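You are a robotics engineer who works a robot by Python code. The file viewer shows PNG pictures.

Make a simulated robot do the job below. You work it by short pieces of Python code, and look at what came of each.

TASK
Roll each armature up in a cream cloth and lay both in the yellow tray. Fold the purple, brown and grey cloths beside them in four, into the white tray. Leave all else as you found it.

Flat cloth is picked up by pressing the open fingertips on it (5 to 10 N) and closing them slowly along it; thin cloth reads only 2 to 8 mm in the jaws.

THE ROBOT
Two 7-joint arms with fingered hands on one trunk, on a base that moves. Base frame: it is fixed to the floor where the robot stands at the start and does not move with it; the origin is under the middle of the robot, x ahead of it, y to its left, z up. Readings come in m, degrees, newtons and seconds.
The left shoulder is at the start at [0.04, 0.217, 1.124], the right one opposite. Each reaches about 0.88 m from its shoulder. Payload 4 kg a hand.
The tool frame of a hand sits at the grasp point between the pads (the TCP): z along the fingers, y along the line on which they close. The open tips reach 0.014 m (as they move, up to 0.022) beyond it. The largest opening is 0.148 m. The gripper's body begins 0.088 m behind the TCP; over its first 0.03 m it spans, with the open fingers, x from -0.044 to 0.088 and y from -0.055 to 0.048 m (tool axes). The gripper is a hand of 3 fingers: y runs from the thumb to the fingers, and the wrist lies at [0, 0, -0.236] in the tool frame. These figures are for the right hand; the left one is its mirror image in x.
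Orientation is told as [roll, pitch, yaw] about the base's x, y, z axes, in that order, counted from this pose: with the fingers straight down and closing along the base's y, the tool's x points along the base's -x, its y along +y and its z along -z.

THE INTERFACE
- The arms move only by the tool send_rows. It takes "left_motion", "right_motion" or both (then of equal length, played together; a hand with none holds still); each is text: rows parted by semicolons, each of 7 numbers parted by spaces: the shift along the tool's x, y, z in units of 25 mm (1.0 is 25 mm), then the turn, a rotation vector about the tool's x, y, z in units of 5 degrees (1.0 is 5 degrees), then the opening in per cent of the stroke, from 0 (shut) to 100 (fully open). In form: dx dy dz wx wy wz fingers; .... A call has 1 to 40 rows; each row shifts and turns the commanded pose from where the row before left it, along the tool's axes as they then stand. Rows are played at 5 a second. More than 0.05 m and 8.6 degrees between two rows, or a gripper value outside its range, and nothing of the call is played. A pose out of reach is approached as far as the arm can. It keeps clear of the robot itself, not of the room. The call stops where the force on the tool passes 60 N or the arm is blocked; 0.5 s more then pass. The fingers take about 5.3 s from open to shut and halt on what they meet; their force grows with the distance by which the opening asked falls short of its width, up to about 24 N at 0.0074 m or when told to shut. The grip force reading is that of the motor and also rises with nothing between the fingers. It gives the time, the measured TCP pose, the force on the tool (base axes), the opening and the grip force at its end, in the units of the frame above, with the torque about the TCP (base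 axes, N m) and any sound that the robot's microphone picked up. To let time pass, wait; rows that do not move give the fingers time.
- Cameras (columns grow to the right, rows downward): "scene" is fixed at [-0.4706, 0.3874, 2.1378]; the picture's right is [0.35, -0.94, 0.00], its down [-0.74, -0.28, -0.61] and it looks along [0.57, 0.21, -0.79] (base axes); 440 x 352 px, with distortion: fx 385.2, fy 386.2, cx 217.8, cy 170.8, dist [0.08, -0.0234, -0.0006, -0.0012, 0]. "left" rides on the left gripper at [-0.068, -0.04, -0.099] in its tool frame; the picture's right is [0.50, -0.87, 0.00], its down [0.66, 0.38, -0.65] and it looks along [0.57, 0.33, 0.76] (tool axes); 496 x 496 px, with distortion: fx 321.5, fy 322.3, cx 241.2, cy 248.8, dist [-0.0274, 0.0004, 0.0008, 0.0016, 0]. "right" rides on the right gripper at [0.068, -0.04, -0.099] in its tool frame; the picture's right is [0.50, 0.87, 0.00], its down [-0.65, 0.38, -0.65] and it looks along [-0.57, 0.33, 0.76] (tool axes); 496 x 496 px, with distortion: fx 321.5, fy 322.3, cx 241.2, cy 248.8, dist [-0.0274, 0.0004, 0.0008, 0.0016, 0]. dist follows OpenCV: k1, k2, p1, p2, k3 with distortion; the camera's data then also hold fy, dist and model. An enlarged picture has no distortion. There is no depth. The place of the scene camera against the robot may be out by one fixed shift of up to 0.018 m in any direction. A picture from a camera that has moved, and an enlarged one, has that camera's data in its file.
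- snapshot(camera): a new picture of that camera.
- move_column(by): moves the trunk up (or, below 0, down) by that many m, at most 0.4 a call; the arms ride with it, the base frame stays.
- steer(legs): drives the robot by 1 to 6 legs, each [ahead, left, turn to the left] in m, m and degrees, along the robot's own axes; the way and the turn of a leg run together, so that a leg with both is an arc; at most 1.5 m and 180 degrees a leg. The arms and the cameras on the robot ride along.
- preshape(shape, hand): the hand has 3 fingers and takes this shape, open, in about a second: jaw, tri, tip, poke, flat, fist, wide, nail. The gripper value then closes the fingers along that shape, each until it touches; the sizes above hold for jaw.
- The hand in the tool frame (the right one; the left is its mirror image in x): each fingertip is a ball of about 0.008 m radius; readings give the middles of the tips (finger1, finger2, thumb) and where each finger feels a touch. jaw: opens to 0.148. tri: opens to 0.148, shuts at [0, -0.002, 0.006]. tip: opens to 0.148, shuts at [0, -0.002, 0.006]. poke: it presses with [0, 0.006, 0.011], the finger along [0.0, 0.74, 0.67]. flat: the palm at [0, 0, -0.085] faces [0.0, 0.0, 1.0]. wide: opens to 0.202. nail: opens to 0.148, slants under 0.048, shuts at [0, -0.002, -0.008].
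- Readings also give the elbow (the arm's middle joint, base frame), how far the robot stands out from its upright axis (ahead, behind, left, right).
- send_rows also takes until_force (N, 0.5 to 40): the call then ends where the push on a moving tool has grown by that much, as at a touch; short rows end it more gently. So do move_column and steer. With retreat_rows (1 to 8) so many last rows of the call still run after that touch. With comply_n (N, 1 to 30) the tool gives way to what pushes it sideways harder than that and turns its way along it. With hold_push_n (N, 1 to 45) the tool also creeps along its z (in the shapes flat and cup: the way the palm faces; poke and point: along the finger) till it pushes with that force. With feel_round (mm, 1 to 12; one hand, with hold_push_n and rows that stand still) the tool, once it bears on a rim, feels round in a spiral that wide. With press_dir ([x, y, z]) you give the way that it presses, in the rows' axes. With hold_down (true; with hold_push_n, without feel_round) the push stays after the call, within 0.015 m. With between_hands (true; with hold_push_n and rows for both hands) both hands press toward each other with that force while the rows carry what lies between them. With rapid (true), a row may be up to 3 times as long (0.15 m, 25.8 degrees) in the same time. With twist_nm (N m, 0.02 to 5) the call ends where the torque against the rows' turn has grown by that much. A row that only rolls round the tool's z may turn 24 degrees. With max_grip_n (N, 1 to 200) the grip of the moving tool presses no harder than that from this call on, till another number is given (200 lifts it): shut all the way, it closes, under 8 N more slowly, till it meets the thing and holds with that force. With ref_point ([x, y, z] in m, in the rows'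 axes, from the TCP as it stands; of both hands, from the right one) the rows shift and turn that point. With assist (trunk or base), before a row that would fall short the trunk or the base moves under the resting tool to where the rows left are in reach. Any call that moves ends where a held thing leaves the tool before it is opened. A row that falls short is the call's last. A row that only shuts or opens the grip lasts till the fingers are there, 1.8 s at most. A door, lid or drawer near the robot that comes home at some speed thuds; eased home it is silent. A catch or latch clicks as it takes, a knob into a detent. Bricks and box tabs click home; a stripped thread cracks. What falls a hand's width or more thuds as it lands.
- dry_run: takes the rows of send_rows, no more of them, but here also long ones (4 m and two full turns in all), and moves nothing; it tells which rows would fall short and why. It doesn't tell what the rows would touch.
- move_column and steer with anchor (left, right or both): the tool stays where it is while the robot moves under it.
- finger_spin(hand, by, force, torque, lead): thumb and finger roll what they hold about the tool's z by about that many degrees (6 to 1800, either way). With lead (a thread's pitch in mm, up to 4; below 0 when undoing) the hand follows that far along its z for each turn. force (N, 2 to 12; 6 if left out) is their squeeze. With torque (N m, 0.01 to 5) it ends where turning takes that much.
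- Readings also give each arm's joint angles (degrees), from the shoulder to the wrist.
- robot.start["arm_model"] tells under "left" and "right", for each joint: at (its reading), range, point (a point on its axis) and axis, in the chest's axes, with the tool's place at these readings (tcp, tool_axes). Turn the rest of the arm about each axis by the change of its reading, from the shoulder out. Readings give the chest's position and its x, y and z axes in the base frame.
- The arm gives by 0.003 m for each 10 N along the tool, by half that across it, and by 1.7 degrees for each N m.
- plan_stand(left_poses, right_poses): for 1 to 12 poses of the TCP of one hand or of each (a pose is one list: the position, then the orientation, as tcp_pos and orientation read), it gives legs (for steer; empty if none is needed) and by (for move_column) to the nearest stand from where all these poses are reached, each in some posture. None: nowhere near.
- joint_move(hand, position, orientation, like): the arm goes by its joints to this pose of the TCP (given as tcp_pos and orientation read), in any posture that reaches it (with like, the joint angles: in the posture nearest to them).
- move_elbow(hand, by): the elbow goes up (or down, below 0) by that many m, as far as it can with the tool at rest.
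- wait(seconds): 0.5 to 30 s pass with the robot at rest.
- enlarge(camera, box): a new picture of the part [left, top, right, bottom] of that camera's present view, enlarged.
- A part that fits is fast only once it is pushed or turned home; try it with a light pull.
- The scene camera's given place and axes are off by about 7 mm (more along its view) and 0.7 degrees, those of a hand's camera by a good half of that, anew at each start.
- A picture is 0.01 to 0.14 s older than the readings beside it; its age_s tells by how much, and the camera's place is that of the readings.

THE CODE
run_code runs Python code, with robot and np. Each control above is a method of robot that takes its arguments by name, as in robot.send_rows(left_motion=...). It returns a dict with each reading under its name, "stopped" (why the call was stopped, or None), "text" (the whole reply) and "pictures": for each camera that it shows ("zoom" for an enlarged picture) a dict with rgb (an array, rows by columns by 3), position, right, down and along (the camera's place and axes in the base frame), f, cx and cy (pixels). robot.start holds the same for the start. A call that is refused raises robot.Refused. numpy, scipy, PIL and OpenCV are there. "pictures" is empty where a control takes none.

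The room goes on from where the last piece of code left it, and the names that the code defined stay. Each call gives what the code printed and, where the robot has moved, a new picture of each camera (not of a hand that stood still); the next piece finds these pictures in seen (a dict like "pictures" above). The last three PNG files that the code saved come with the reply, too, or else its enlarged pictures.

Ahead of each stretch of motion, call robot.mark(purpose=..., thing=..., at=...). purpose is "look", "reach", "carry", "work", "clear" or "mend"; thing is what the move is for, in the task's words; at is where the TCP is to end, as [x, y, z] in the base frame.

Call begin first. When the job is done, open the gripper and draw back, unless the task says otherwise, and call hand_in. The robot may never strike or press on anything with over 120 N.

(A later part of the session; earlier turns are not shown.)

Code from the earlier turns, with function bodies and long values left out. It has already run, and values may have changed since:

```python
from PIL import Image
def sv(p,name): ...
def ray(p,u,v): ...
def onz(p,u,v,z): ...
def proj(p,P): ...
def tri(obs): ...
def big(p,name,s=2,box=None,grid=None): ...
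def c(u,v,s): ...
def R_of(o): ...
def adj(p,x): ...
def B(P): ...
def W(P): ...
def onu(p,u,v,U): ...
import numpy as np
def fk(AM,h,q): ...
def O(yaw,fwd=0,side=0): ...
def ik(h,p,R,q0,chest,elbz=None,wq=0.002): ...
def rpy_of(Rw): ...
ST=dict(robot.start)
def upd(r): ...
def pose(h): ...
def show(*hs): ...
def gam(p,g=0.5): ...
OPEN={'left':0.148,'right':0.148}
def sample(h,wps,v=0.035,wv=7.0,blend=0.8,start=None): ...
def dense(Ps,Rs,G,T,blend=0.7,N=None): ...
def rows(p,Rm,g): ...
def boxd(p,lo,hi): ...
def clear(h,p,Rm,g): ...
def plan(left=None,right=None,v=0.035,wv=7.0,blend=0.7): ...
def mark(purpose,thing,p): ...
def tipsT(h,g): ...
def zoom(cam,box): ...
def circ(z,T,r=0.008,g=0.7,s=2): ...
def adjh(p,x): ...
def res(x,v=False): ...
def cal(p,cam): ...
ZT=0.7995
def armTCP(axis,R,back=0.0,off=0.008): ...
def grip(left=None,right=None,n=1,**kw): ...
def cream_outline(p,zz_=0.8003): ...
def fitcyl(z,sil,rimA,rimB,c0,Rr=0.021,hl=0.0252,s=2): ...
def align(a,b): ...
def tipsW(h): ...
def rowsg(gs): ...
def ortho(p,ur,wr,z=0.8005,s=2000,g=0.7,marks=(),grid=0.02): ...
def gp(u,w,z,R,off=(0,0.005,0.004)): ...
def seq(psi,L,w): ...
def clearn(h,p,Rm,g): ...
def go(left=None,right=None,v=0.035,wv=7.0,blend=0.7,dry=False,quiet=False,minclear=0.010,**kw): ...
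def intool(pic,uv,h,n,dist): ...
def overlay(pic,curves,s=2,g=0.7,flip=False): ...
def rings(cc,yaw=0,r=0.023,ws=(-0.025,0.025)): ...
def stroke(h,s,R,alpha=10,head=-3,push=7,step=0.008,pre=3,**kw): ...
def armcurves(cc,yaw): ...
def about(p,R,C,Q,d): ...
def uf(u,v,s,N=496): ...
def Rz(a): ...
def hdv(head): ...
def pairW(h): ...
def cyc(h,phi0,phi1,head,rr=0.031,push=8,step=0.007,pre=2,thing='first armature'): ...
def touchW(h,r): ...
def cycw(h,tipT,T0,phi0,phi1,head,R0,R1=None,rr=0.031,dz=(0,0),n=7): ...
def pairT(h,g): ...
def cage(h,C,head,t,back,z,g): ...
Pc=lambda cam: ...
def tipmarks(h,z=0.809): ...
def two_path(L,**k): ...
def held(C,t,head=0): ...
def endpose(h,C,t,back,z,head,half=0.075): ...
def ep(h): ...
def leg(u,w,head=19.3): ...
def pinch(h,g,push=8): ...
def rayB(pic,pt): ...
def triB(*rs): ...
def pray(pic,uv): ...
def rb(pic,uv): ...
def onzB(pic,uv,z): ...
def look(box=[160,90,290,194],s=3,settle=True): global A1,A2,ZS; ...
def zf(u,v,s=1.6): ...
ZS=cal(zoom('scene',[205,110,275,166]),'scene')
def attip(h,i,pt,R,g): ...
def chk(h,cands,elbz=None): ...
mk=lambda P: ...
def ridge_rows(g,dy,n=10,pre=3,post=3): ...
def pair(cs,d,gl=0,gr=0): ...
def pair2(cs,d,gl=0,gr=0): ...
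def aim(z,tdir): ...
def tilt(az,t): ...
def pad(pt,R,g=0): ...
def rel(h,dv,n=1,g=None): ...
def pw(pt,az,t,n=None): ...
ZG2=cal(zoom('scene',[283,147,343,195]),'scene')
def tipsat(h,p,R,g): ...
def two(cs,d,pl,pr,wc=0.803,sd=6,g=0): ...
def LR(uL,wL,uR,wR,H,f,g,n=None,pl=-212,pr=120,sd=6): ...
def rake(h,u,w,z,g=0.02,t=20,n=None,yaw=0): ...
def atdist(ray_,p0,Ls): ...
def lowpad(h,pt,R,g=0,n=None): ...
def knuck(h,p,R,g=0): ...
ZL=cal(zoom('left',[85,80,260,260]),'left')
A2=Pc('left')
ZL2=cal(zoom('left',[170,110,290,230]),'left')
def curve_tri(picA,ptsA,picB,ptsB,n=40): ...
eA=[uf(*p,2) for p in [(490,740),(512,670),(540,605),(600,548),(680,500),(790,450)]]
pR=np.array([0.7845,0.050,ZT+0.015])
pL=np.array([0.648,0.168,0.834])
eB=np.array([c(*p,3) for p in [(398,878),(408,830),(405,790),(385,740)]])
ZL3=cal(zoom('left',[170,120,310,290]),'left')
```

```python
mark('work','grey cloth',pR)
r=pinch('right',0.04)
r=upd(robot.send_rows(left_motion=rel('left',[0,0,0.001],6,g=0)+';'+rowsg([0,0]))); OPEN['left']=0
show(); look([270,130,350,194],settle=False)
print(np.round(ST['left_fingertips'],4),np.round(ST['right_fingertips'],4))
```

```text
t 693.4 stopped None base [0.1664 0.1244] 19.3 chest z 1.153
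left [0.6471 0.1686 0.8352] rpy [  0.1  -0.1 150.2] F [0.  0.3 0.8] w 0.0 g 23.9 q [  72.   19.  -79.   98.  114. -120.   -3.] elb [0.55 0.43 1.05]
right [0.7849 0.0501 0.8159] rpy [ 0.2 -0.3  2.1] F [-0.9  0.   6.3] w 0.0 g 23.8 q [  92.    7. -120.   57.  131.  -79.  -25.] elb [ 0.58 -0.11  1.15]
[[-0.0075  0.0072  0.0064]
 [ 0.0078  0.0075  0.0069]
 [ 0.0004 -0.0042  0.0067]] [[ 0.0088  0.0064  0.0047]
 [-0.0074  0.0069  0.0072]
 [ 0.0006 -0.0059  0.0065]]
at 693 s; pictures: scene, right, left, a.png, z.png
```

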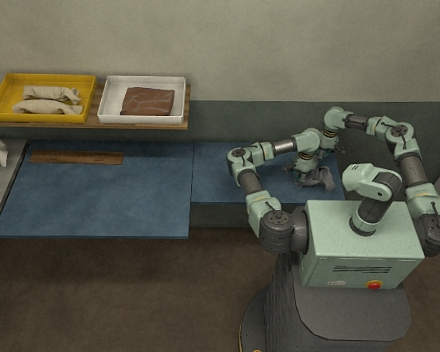

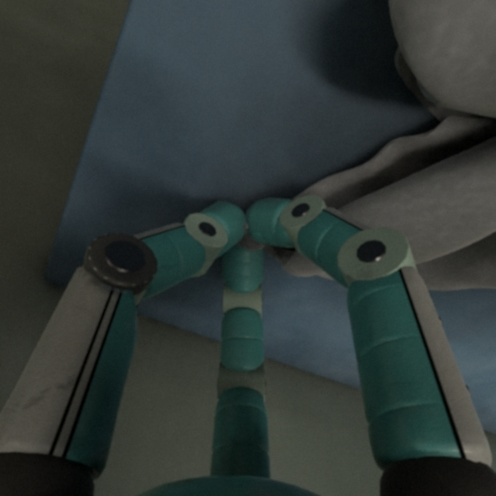

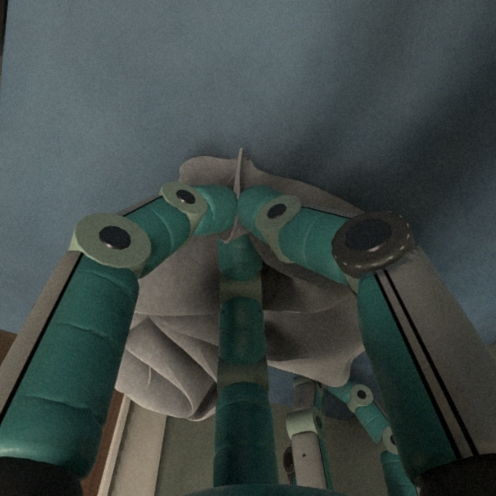

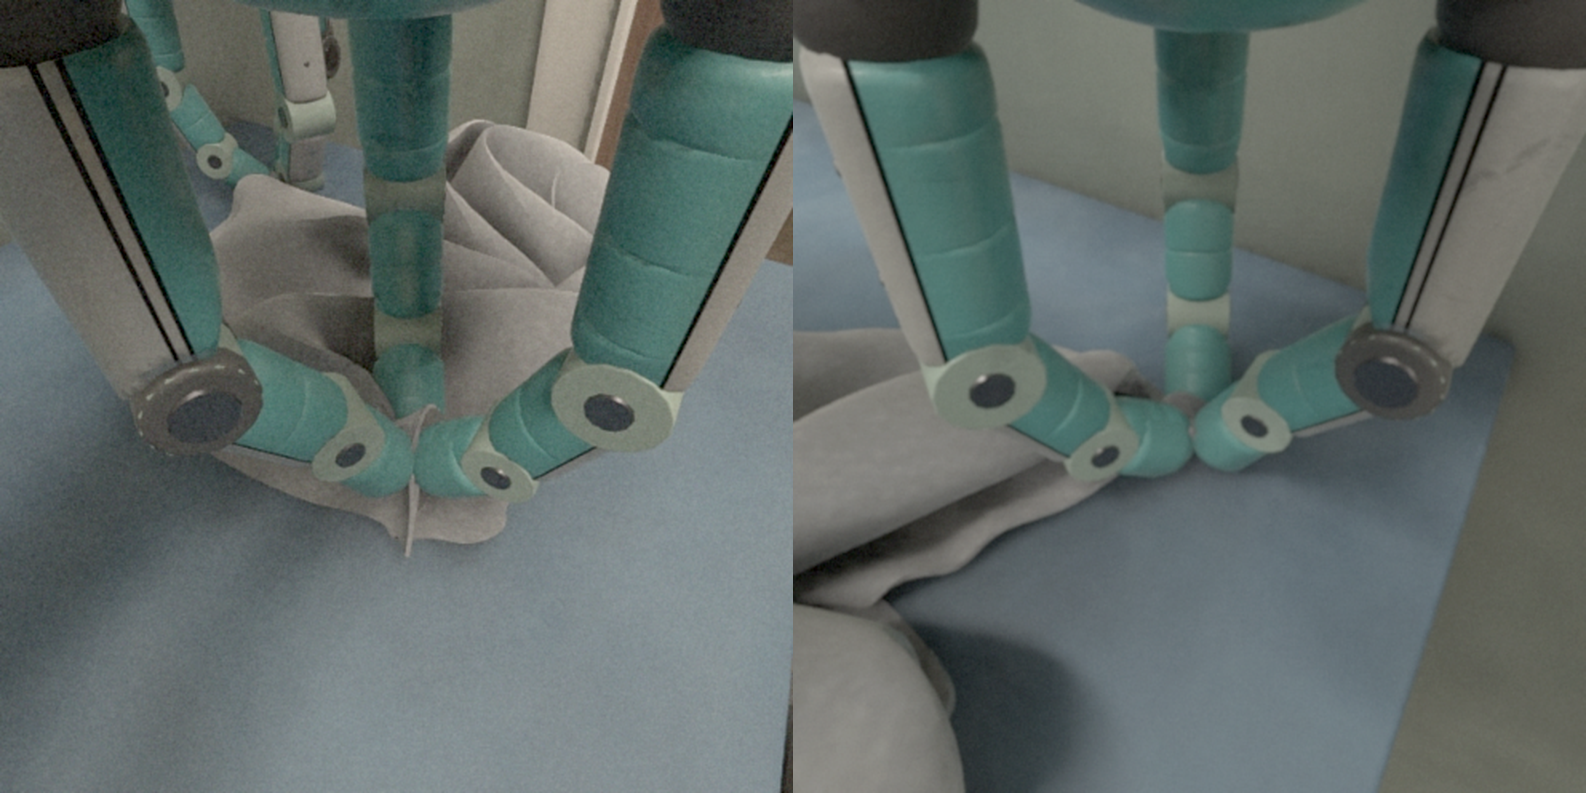

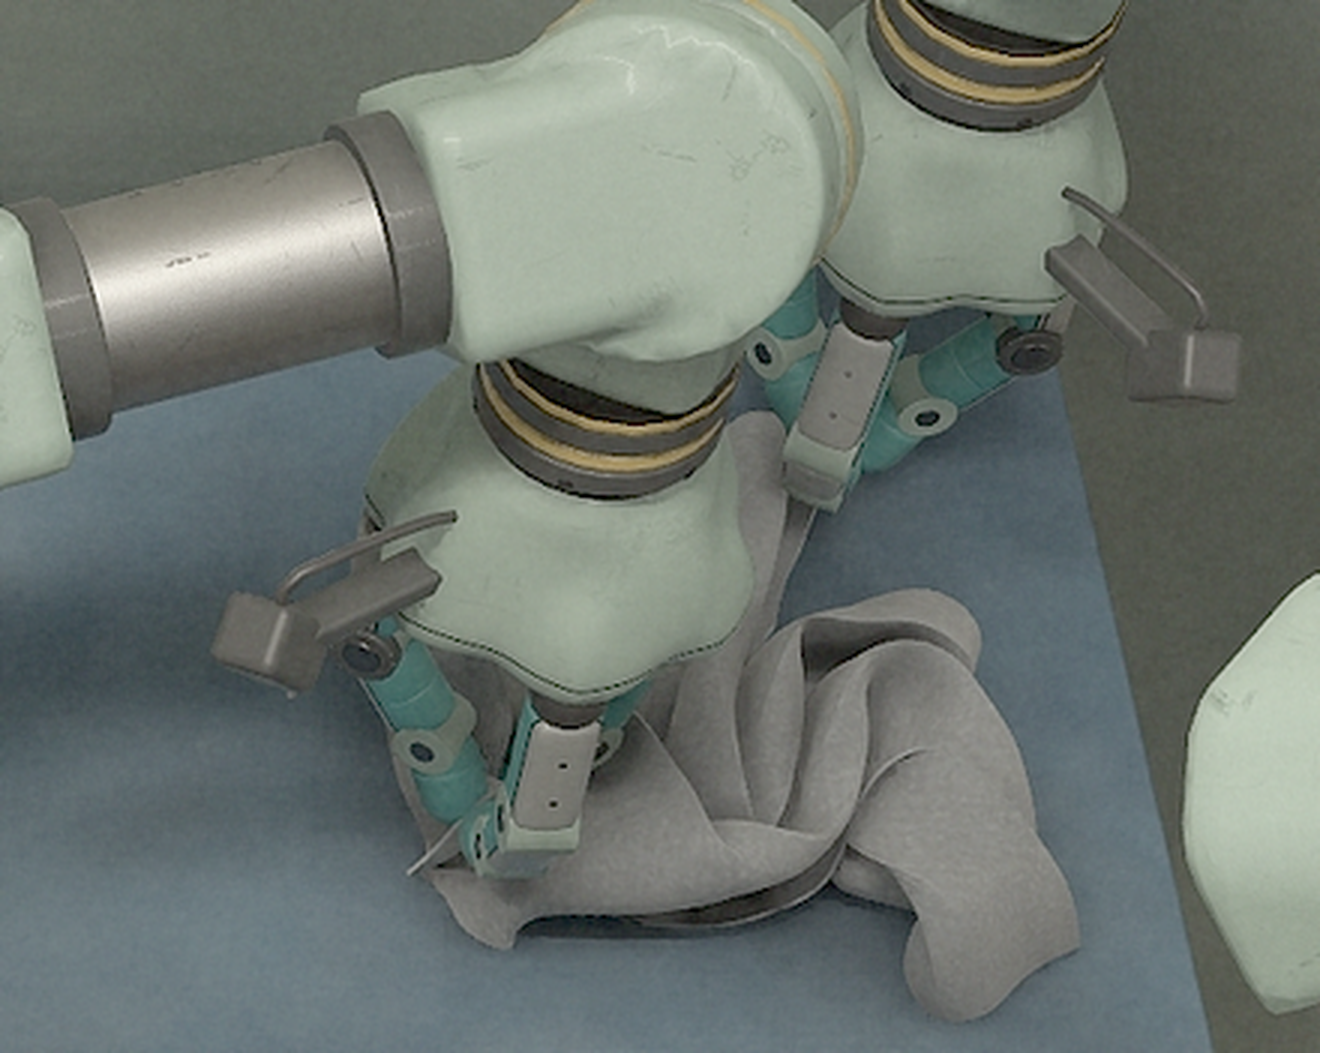

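```python
Lw=[([0.647,0.170,0.86],O(-211),0,2),([0.635,0.215,0.935],O(-240,2),0)]
Rw=[([0.784,0.050,0.845],O(3),0,2),([0.735,0.035,0.95],O(18,3),0)]
mark('carry','grey cloth',Rw[-1][0])
r=go(left=Lw,right=Rw,v=0.025)
show(); look([260,110,370,198],settle=False)
print(np.round(ST['left_fingertips'],4),np.round(ST['right_fingertips'],4))
```

```text
left 9 rows shelf 0.316 body-table 0.096 tips-table 0.022
right 9 rows shelf 0.517 body-table 0.076 tips-table 0.002
t 695.6 stopped None base [0.1664 0.1244] 19.3 chest z 1.1533
left [0.6353 0.2142 0.9351] rpy [ -1.5   0.9 119.8] F [ 0.3 -0.1  0.3] w 0.0 g 23.8 q [  82.   26.  -75.  108.  131. -129.  -24.] elb [0.55 0.48 1.11]
right [0.735  0.0353 0.9466] rpy [-0.9 -2.7 17.8] F [-0.1 -0.6 -1.3] w 0.0 g 24.0 q [ 109.   18. -117.   83.  133.  -84.  -25.] elb [ 0.55 -0.18  1.26]
[[-0.0075  0.0072  0.0064]
 [ 0.0078  0.0075  0.0069]
 [ 0.0004 -0.0042  0.0067]] [[ 0.0079  0.0061  0.004 ]
 [-0.008   0.0059  0.0072]
 [ 0.0006 -0.0059  0.0065]]
at 696 s; pictures: scene, right, left, a.png, z.png
```

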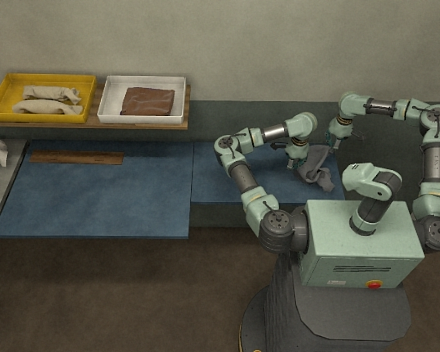

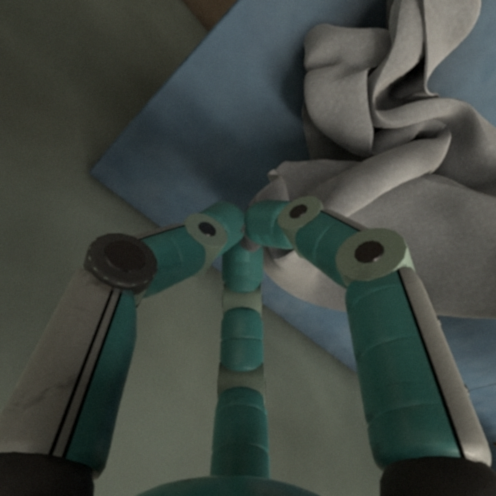

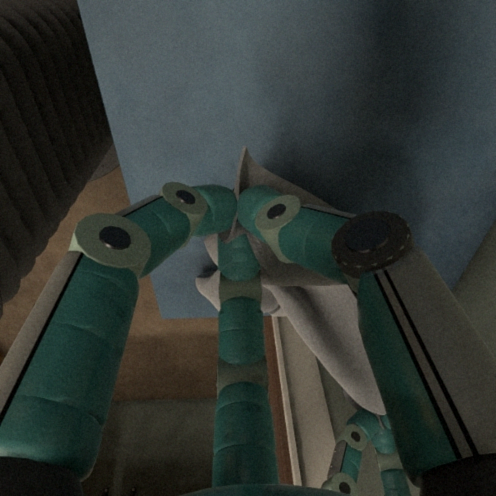

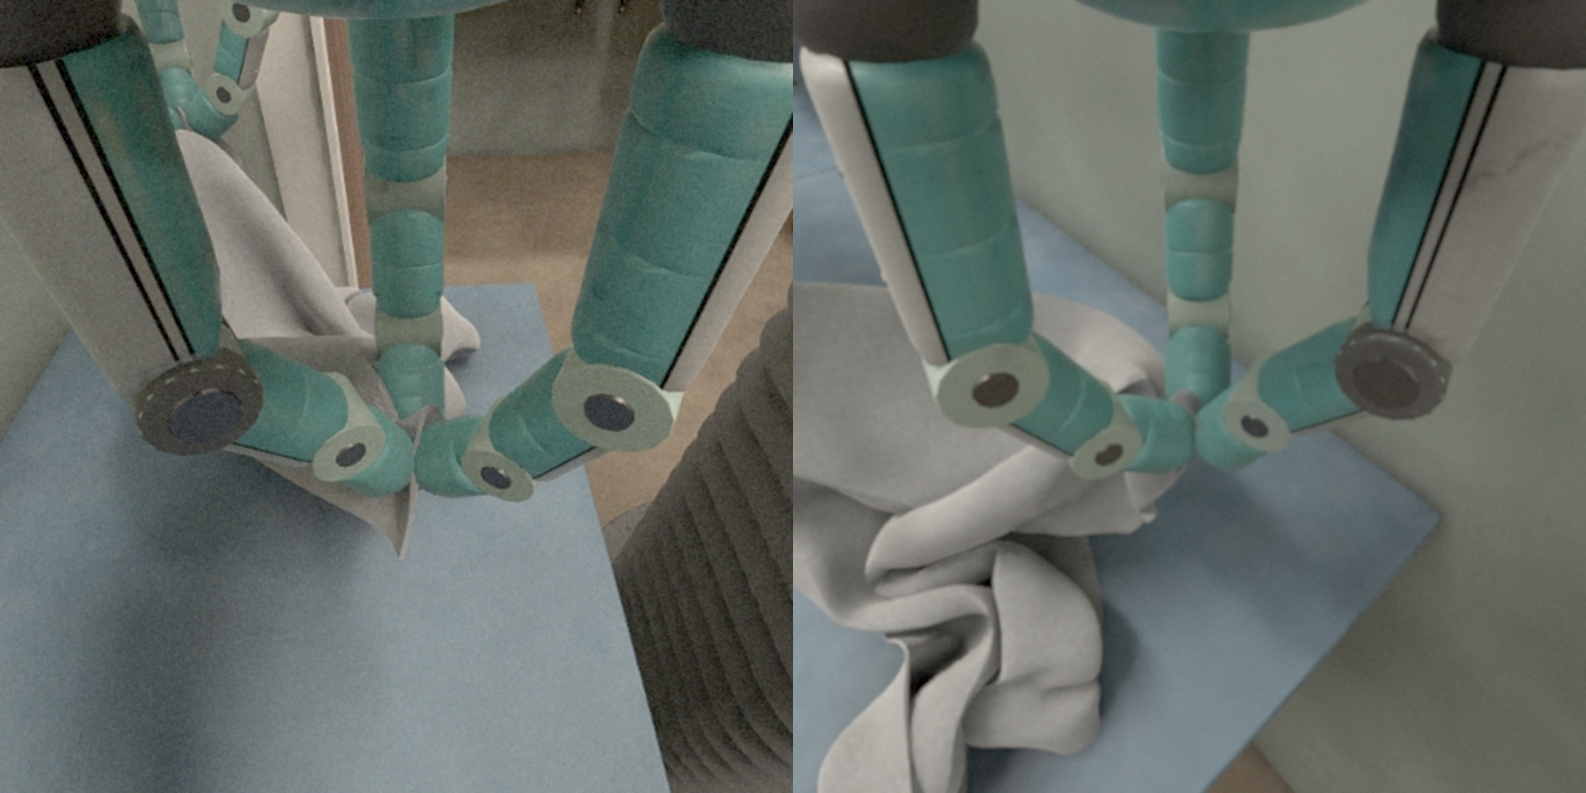

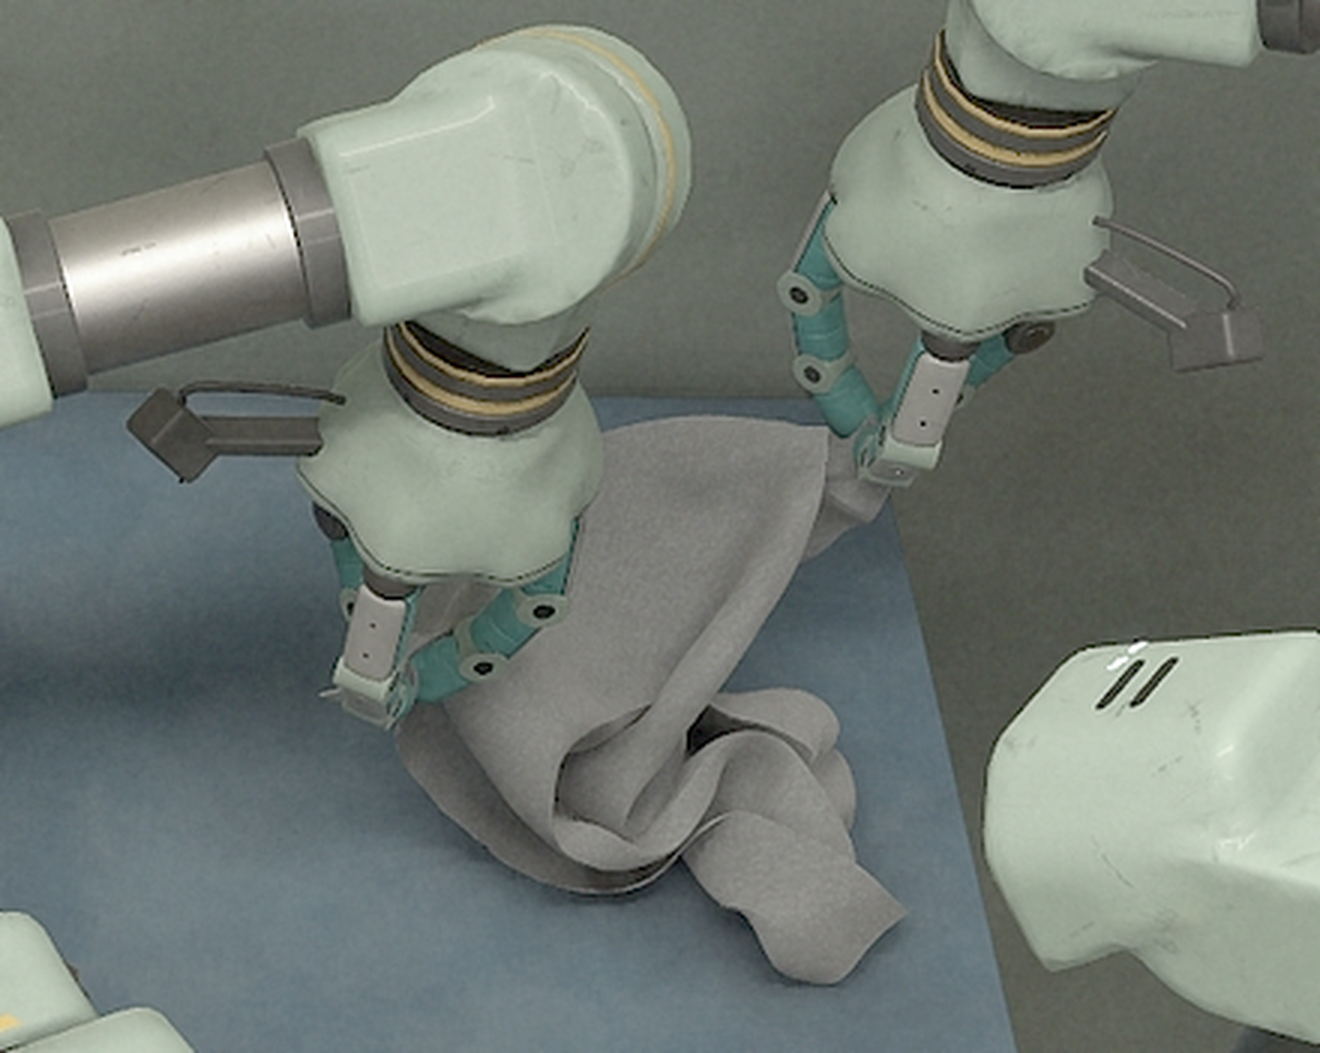

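```python
Lw=[([0.585,0.245,1.02],O(-255,6),0),([0.48,0.250,1.015],O(-262,4),0)]
Rw=[([0.62,0.017,1.045],O(32,6),0),([0.48,0.012,1.04],O(40,4),0)]
chk('left',[x[:2] for x in Lw]); chk('right',[x[:2] for x in Rw])
mark('carry','grey cloth',Rw[-1][0])
r=go(left=Lw,right=Rw,v=0.028)
print([r[k] for k in r if 'reach' in k])
show(); look([260,110,400,222],settle=False)
print(np.round(ST['left_fingertips'],4),np.round(ST['right_fingertips'],4))
```

```text
left [0.585 0.245 1.02 ] q [  93.   33.  -73.  121.  144. -132.  -28.] err 0.000 elb [0.53 0.51 1.18]
left [0.48  0.25  1.015] q [  96.   34.  -73.  141.  149. -124.  -20.] err 0.000 elb [0.53 0.52 1.2 ]
right [0.62  0.017 1.045] q [ 125.   27. -113.  111.  137.  -87.  -21.] err 0.000 elb [ 0.49 -0.24  1.34]
right [0.48  0.012 1.04 ] q [ 132.   30. -109.  138.  137.  -80.  -10.] err 0.000 elb [ 0.46 -0.25  1.37]
left 13 rows shelf 0.283 body-table 0.196 tips-table 0.121
right 13 rows shelf 0.530 body-table 0.207 tips-table 0.133
[]
t 699.1 stopped None base [0.1664 0.1244] 19.3 chest z 1.1525
left [0.4798 0.2501 1.0144] rpy [-4.4  0.6 97.9] F [ 0.9 -0.1  0.4] w 0.0 g 23.8 q [  97.   33.  -72.  142.  150. -125.  -18.] elb [0.53 0.51 1.2 ]
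right [0.4795 0.0124 1.0398] rpy [-2.7 -3.  40. ] F [ 0.3 -0.3 -0.3] w 0.0 g 23.9 q [ 133.   30. -110.  138.  138.  -80.  -10.] elb [ 0.46 -0.25  1.37]
[[-0.0075  0.0072  0.0064]
 [ 0.0078  0.0075  0.0069]
 [ 0.0004 -0.0042  0.0067]] [[ 0.0079  0.0061  0.004 ]
 [-0.008   0.0059  0.0072]
 [ 0.0006 -0.0059  0.0065]]
at 700 s; pictures: scene, right, left, a.png, z.png
```

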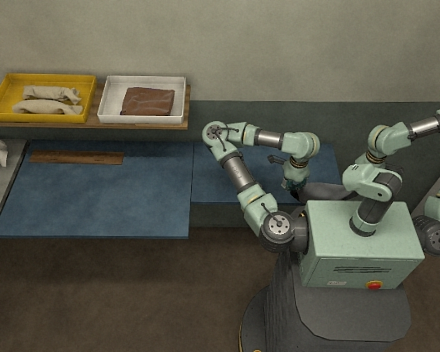

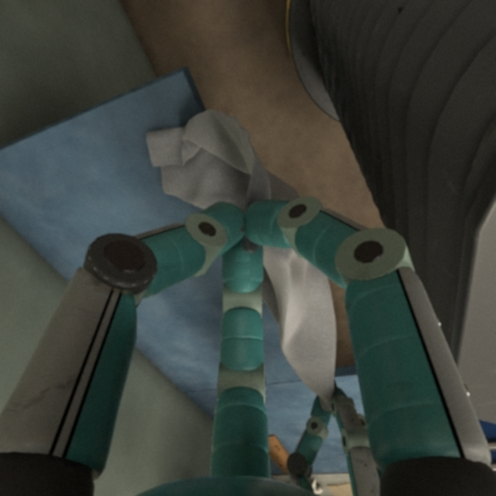

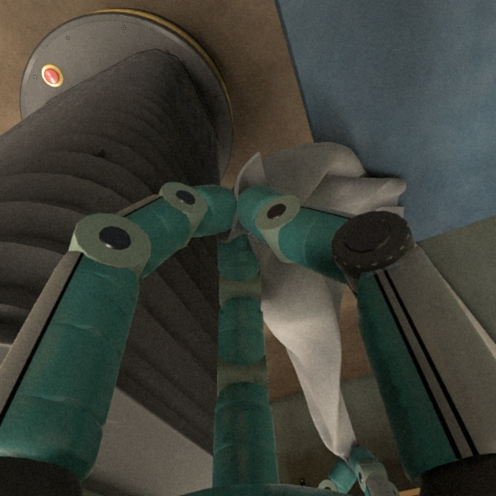

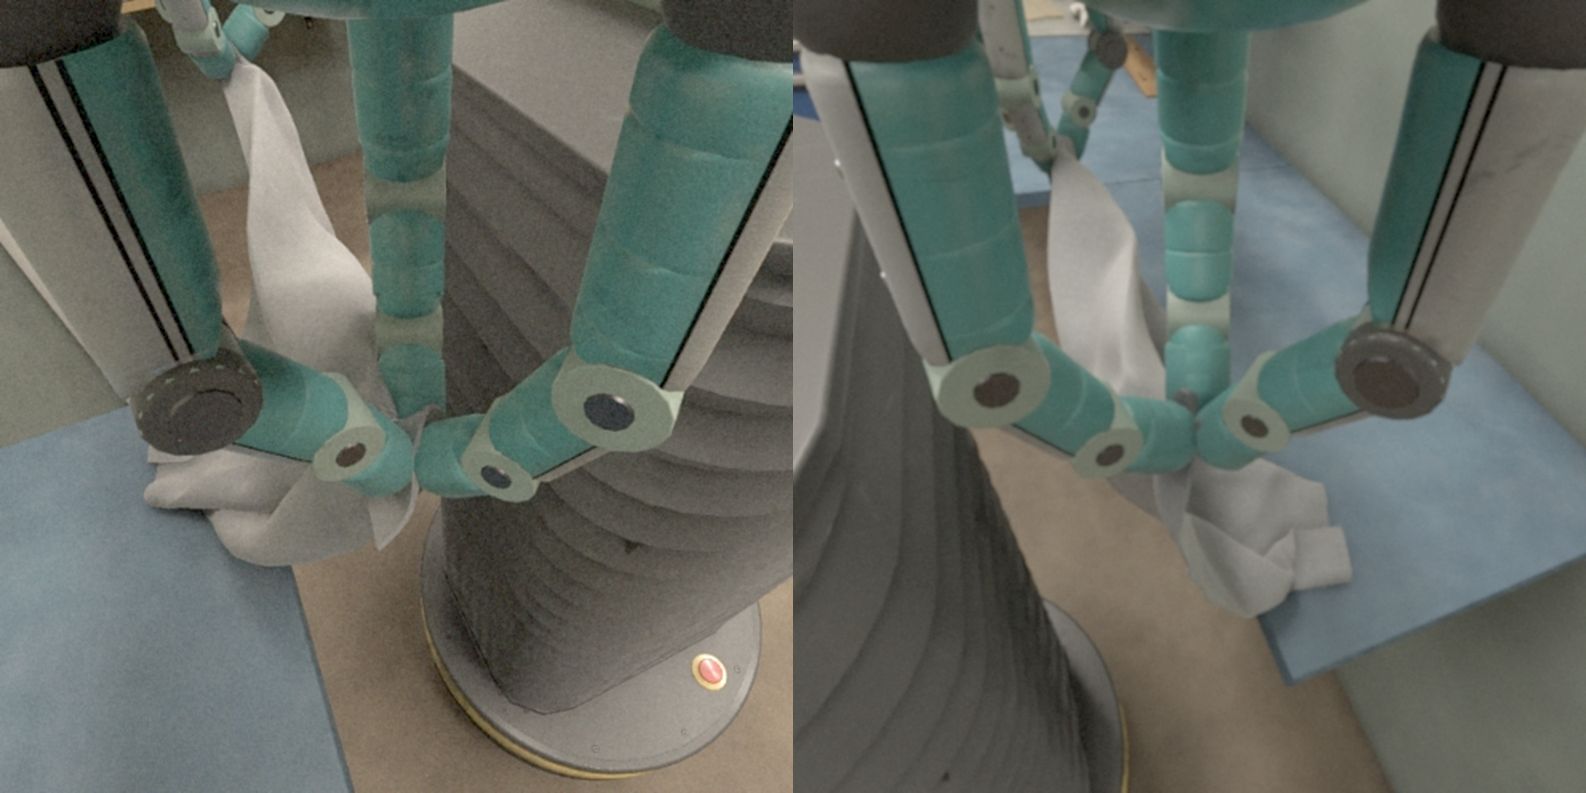

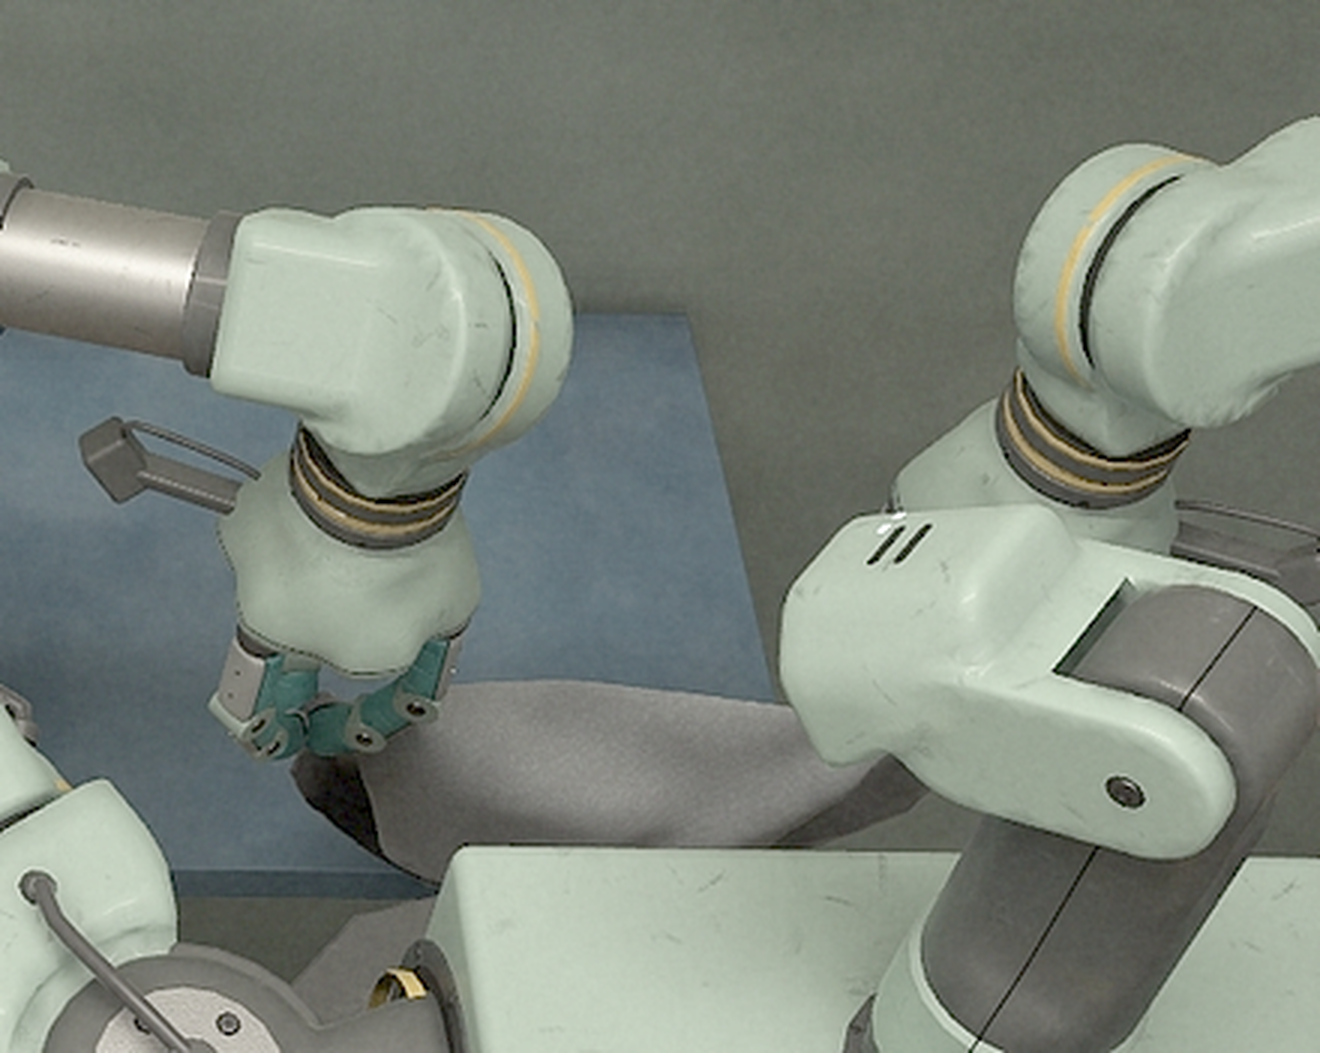

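```python
mark('carry','grey cloth',[0.35,0.92,1.015])
l1=leg(0.015,0.22)
r=upd(robot.steer(legs=[l1,[0.022,0.575,0]])); print(r['stopped'])
show(); look([60,130,200,242])
print(np.round(ST['left_fingertips'],4),np.round(ST['right_fingertips'],4))
```

```text
None
t 704.6 stopped None base [0.0452 0.7976] 19.3 chest z 1.1525
left [0.3532 0.9243 1.0144] rpy [-4.4  0.6 97.9] F [ 0.2 -0.1  0.6] w 0.0 g 24.1 q [  97.   33.  -72.  142.  150. -125.  -18.] elb [0.4  1.19 1.2 ]
right [0.3534 0.6861 1.0402] rpy [-2.7 -3.  40. ] F [-0.1 -0.3 -0.5] w 0.0 g 23.9 q [ 133.   30. -110.  138.  138.  -80.  -10.] elb [0.33 0.42 1.37]
[[-0.0075  0.0072  0.0064]
 [ 0.0078  0.0075  0.0069]
 [ 0.0004 -0.0042  0.0067]] [[ 0.0079  0.0061  0.004 ]
 [-0.008   0.0059  0.0072]
 [ 0.0006 -0.0059  0.0065]]
at 705 s; pictures: scene, right, left, a.png, z.png
```

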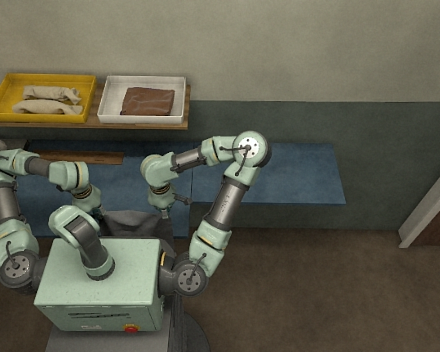

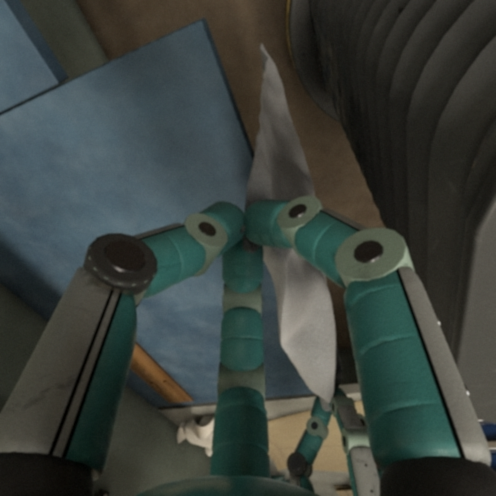

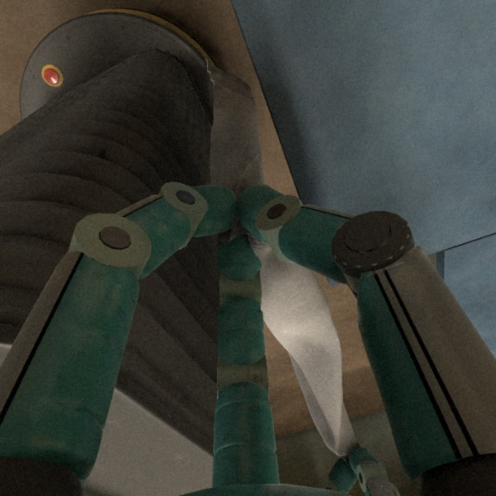

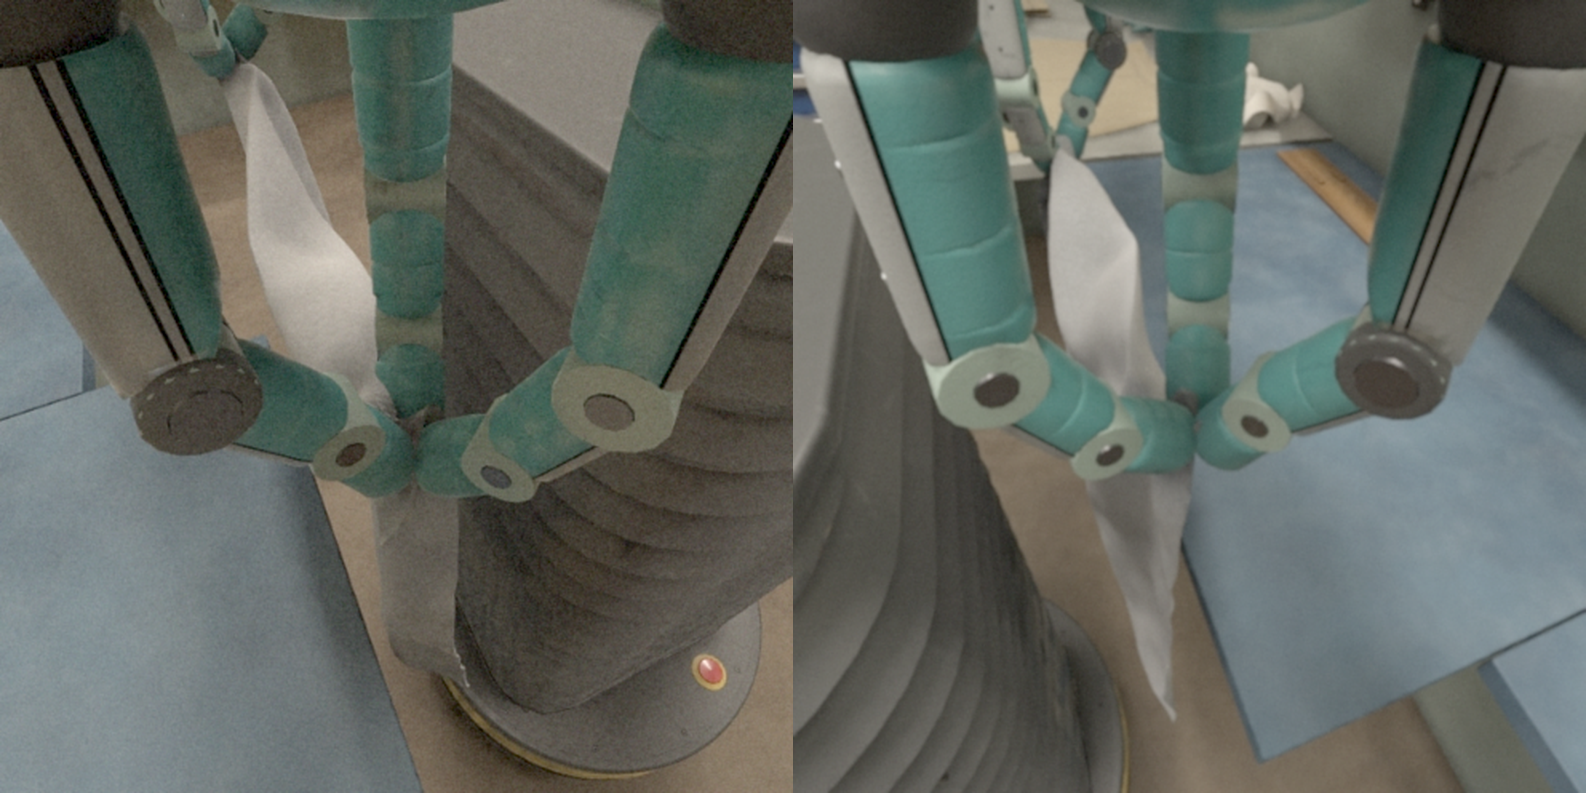

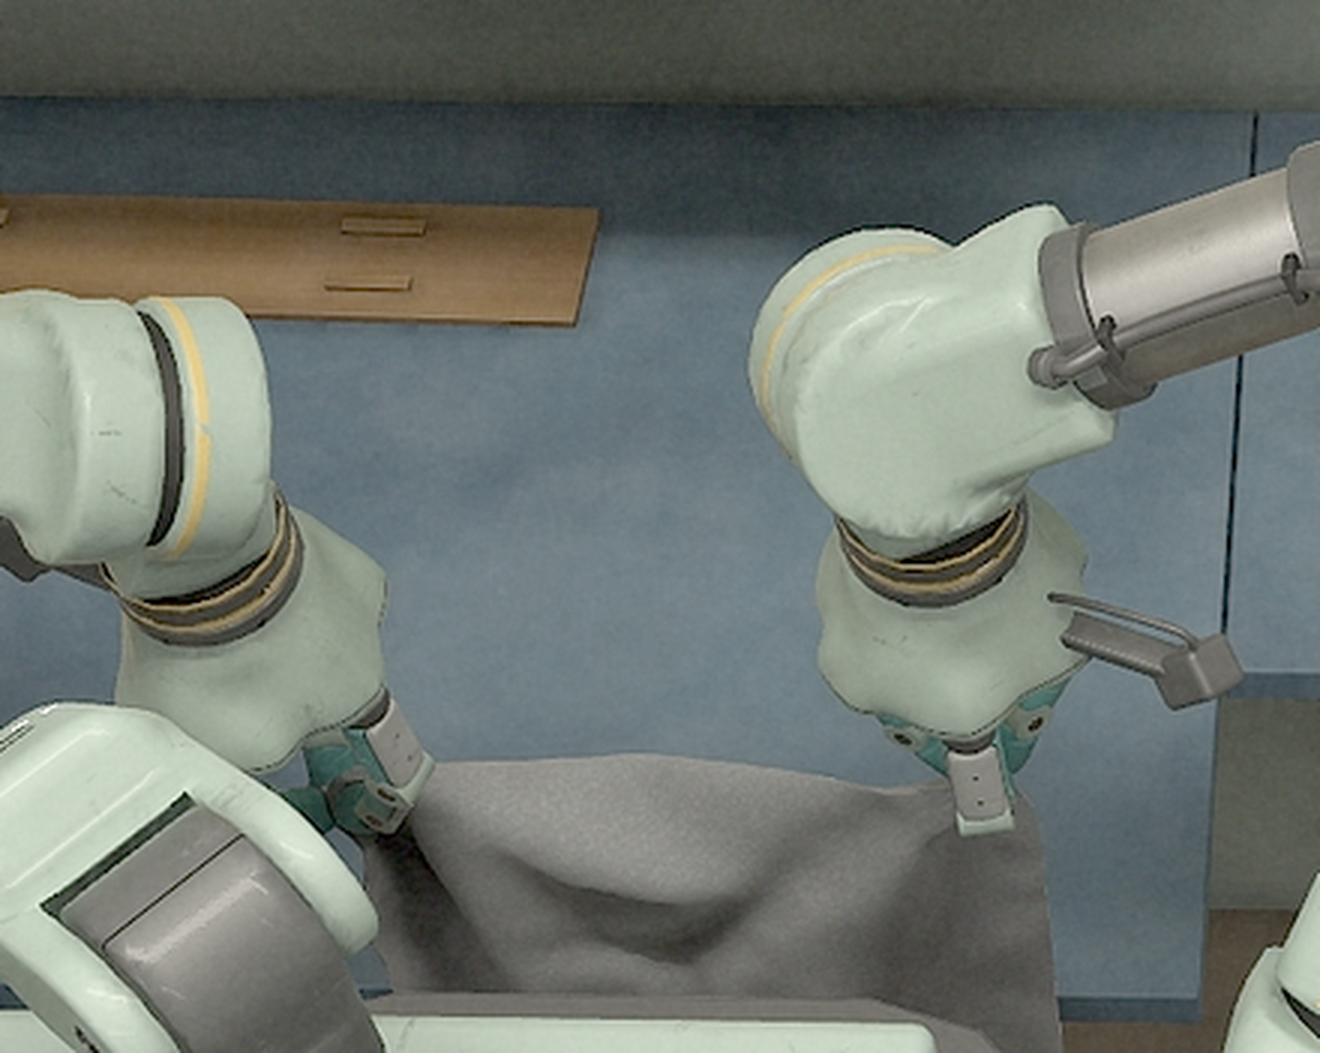

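```python
wl,wr=0.932,0.682
L=[([0.405,wl-0.003,ZT+0.152],O(-262,10,-6),0),([0.522,wl,ZT+0.11],O(-262,25,-6),0),([0.697,wl,ZT+0.08],O(-262,37,-6),0)]
R=[([0.41,wr+0.002,ZT+0.175],O(40,10,6),0),([0.54,wr,ZT+0.125],O(40,25,6),0),([0.72,wr,ZT+0.085],O(40,37,6),0)]
chk('left',[x[:2] for x in L]); chk('right',[x[:2] for x in R])
mark('work','grey cloth',R[-1][0])
r=go(left=L,right=R,v=0.025)
print([r[k] for k in r if 'reach' in k])
show(); look([80,145,220,257])
Image.fromarray(ortho(ZS,(0.36,0.80),(0.58,1.02),s=2200,g=0.6)).save('o.png')
```

```text
left [0.405 0.929 0.952] q [  77.   39.  -67.  140.  130. -129.  -28.] err 0.000 elb [0.38 1.22 1.1 ]
left [0.522 0.932 0.91 ] q [  62.   36.  -61.  128.  100. -128.  -49.] err 0.000 elb [0.36 1.21 1.02]
left [0.697 0.932 0.88 ] q [ 62.  29. -62.  95.  67. -95. -85.] err 0.000 elb [0.38 1.16 1.01]
right [0.41  0.684 0.974] q [ 119.   35. -113.  137.  113.  -77.   -8.] err 0.000 elb [0.36 0.4  1.3 ]
right [0.54  0.682 0.924] q [ 106.   33. -115.  123.   87.  -76.  -11.] err 0.000 elb [0.39 0.4  1.23]
right [0.72  0.682 0.884] q [  95.   25. -114.   88.   73.  -59.  -31.] err 0.000 elb [0.42 0.45 1.17]
left 19 rows shelf 0.050 body-table 0.116 tips-table 0.064
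right 19 rows shelf 0.029 body-table 0.121 tips-table 0.067
[]
t 709.7 stopped None base [0.0452 0.7976] 19.3 chest z 1.153
left [0.6972 0.9315 0.8798] rpy [-36.2  10.6  96.3] F [1.5 0.9 1.1] w 0.0 g 23.7 q [  52.   23.  -45.   97.   63. -107.  -91.] elb [0.37 1.13 0.96]
right [0.7199 0.682  0.8845] rpy [-20.9 -31.5  44.1] F [-0.7  0.1 -1.3] w 0.0 g 24.1 q [  94.   26. -111.   90.   72.  -62.  -31.] elb [0.42 0.45 1.17]
at 710 s; pictures: scene, right, left, a.png, z.png, o.png
```

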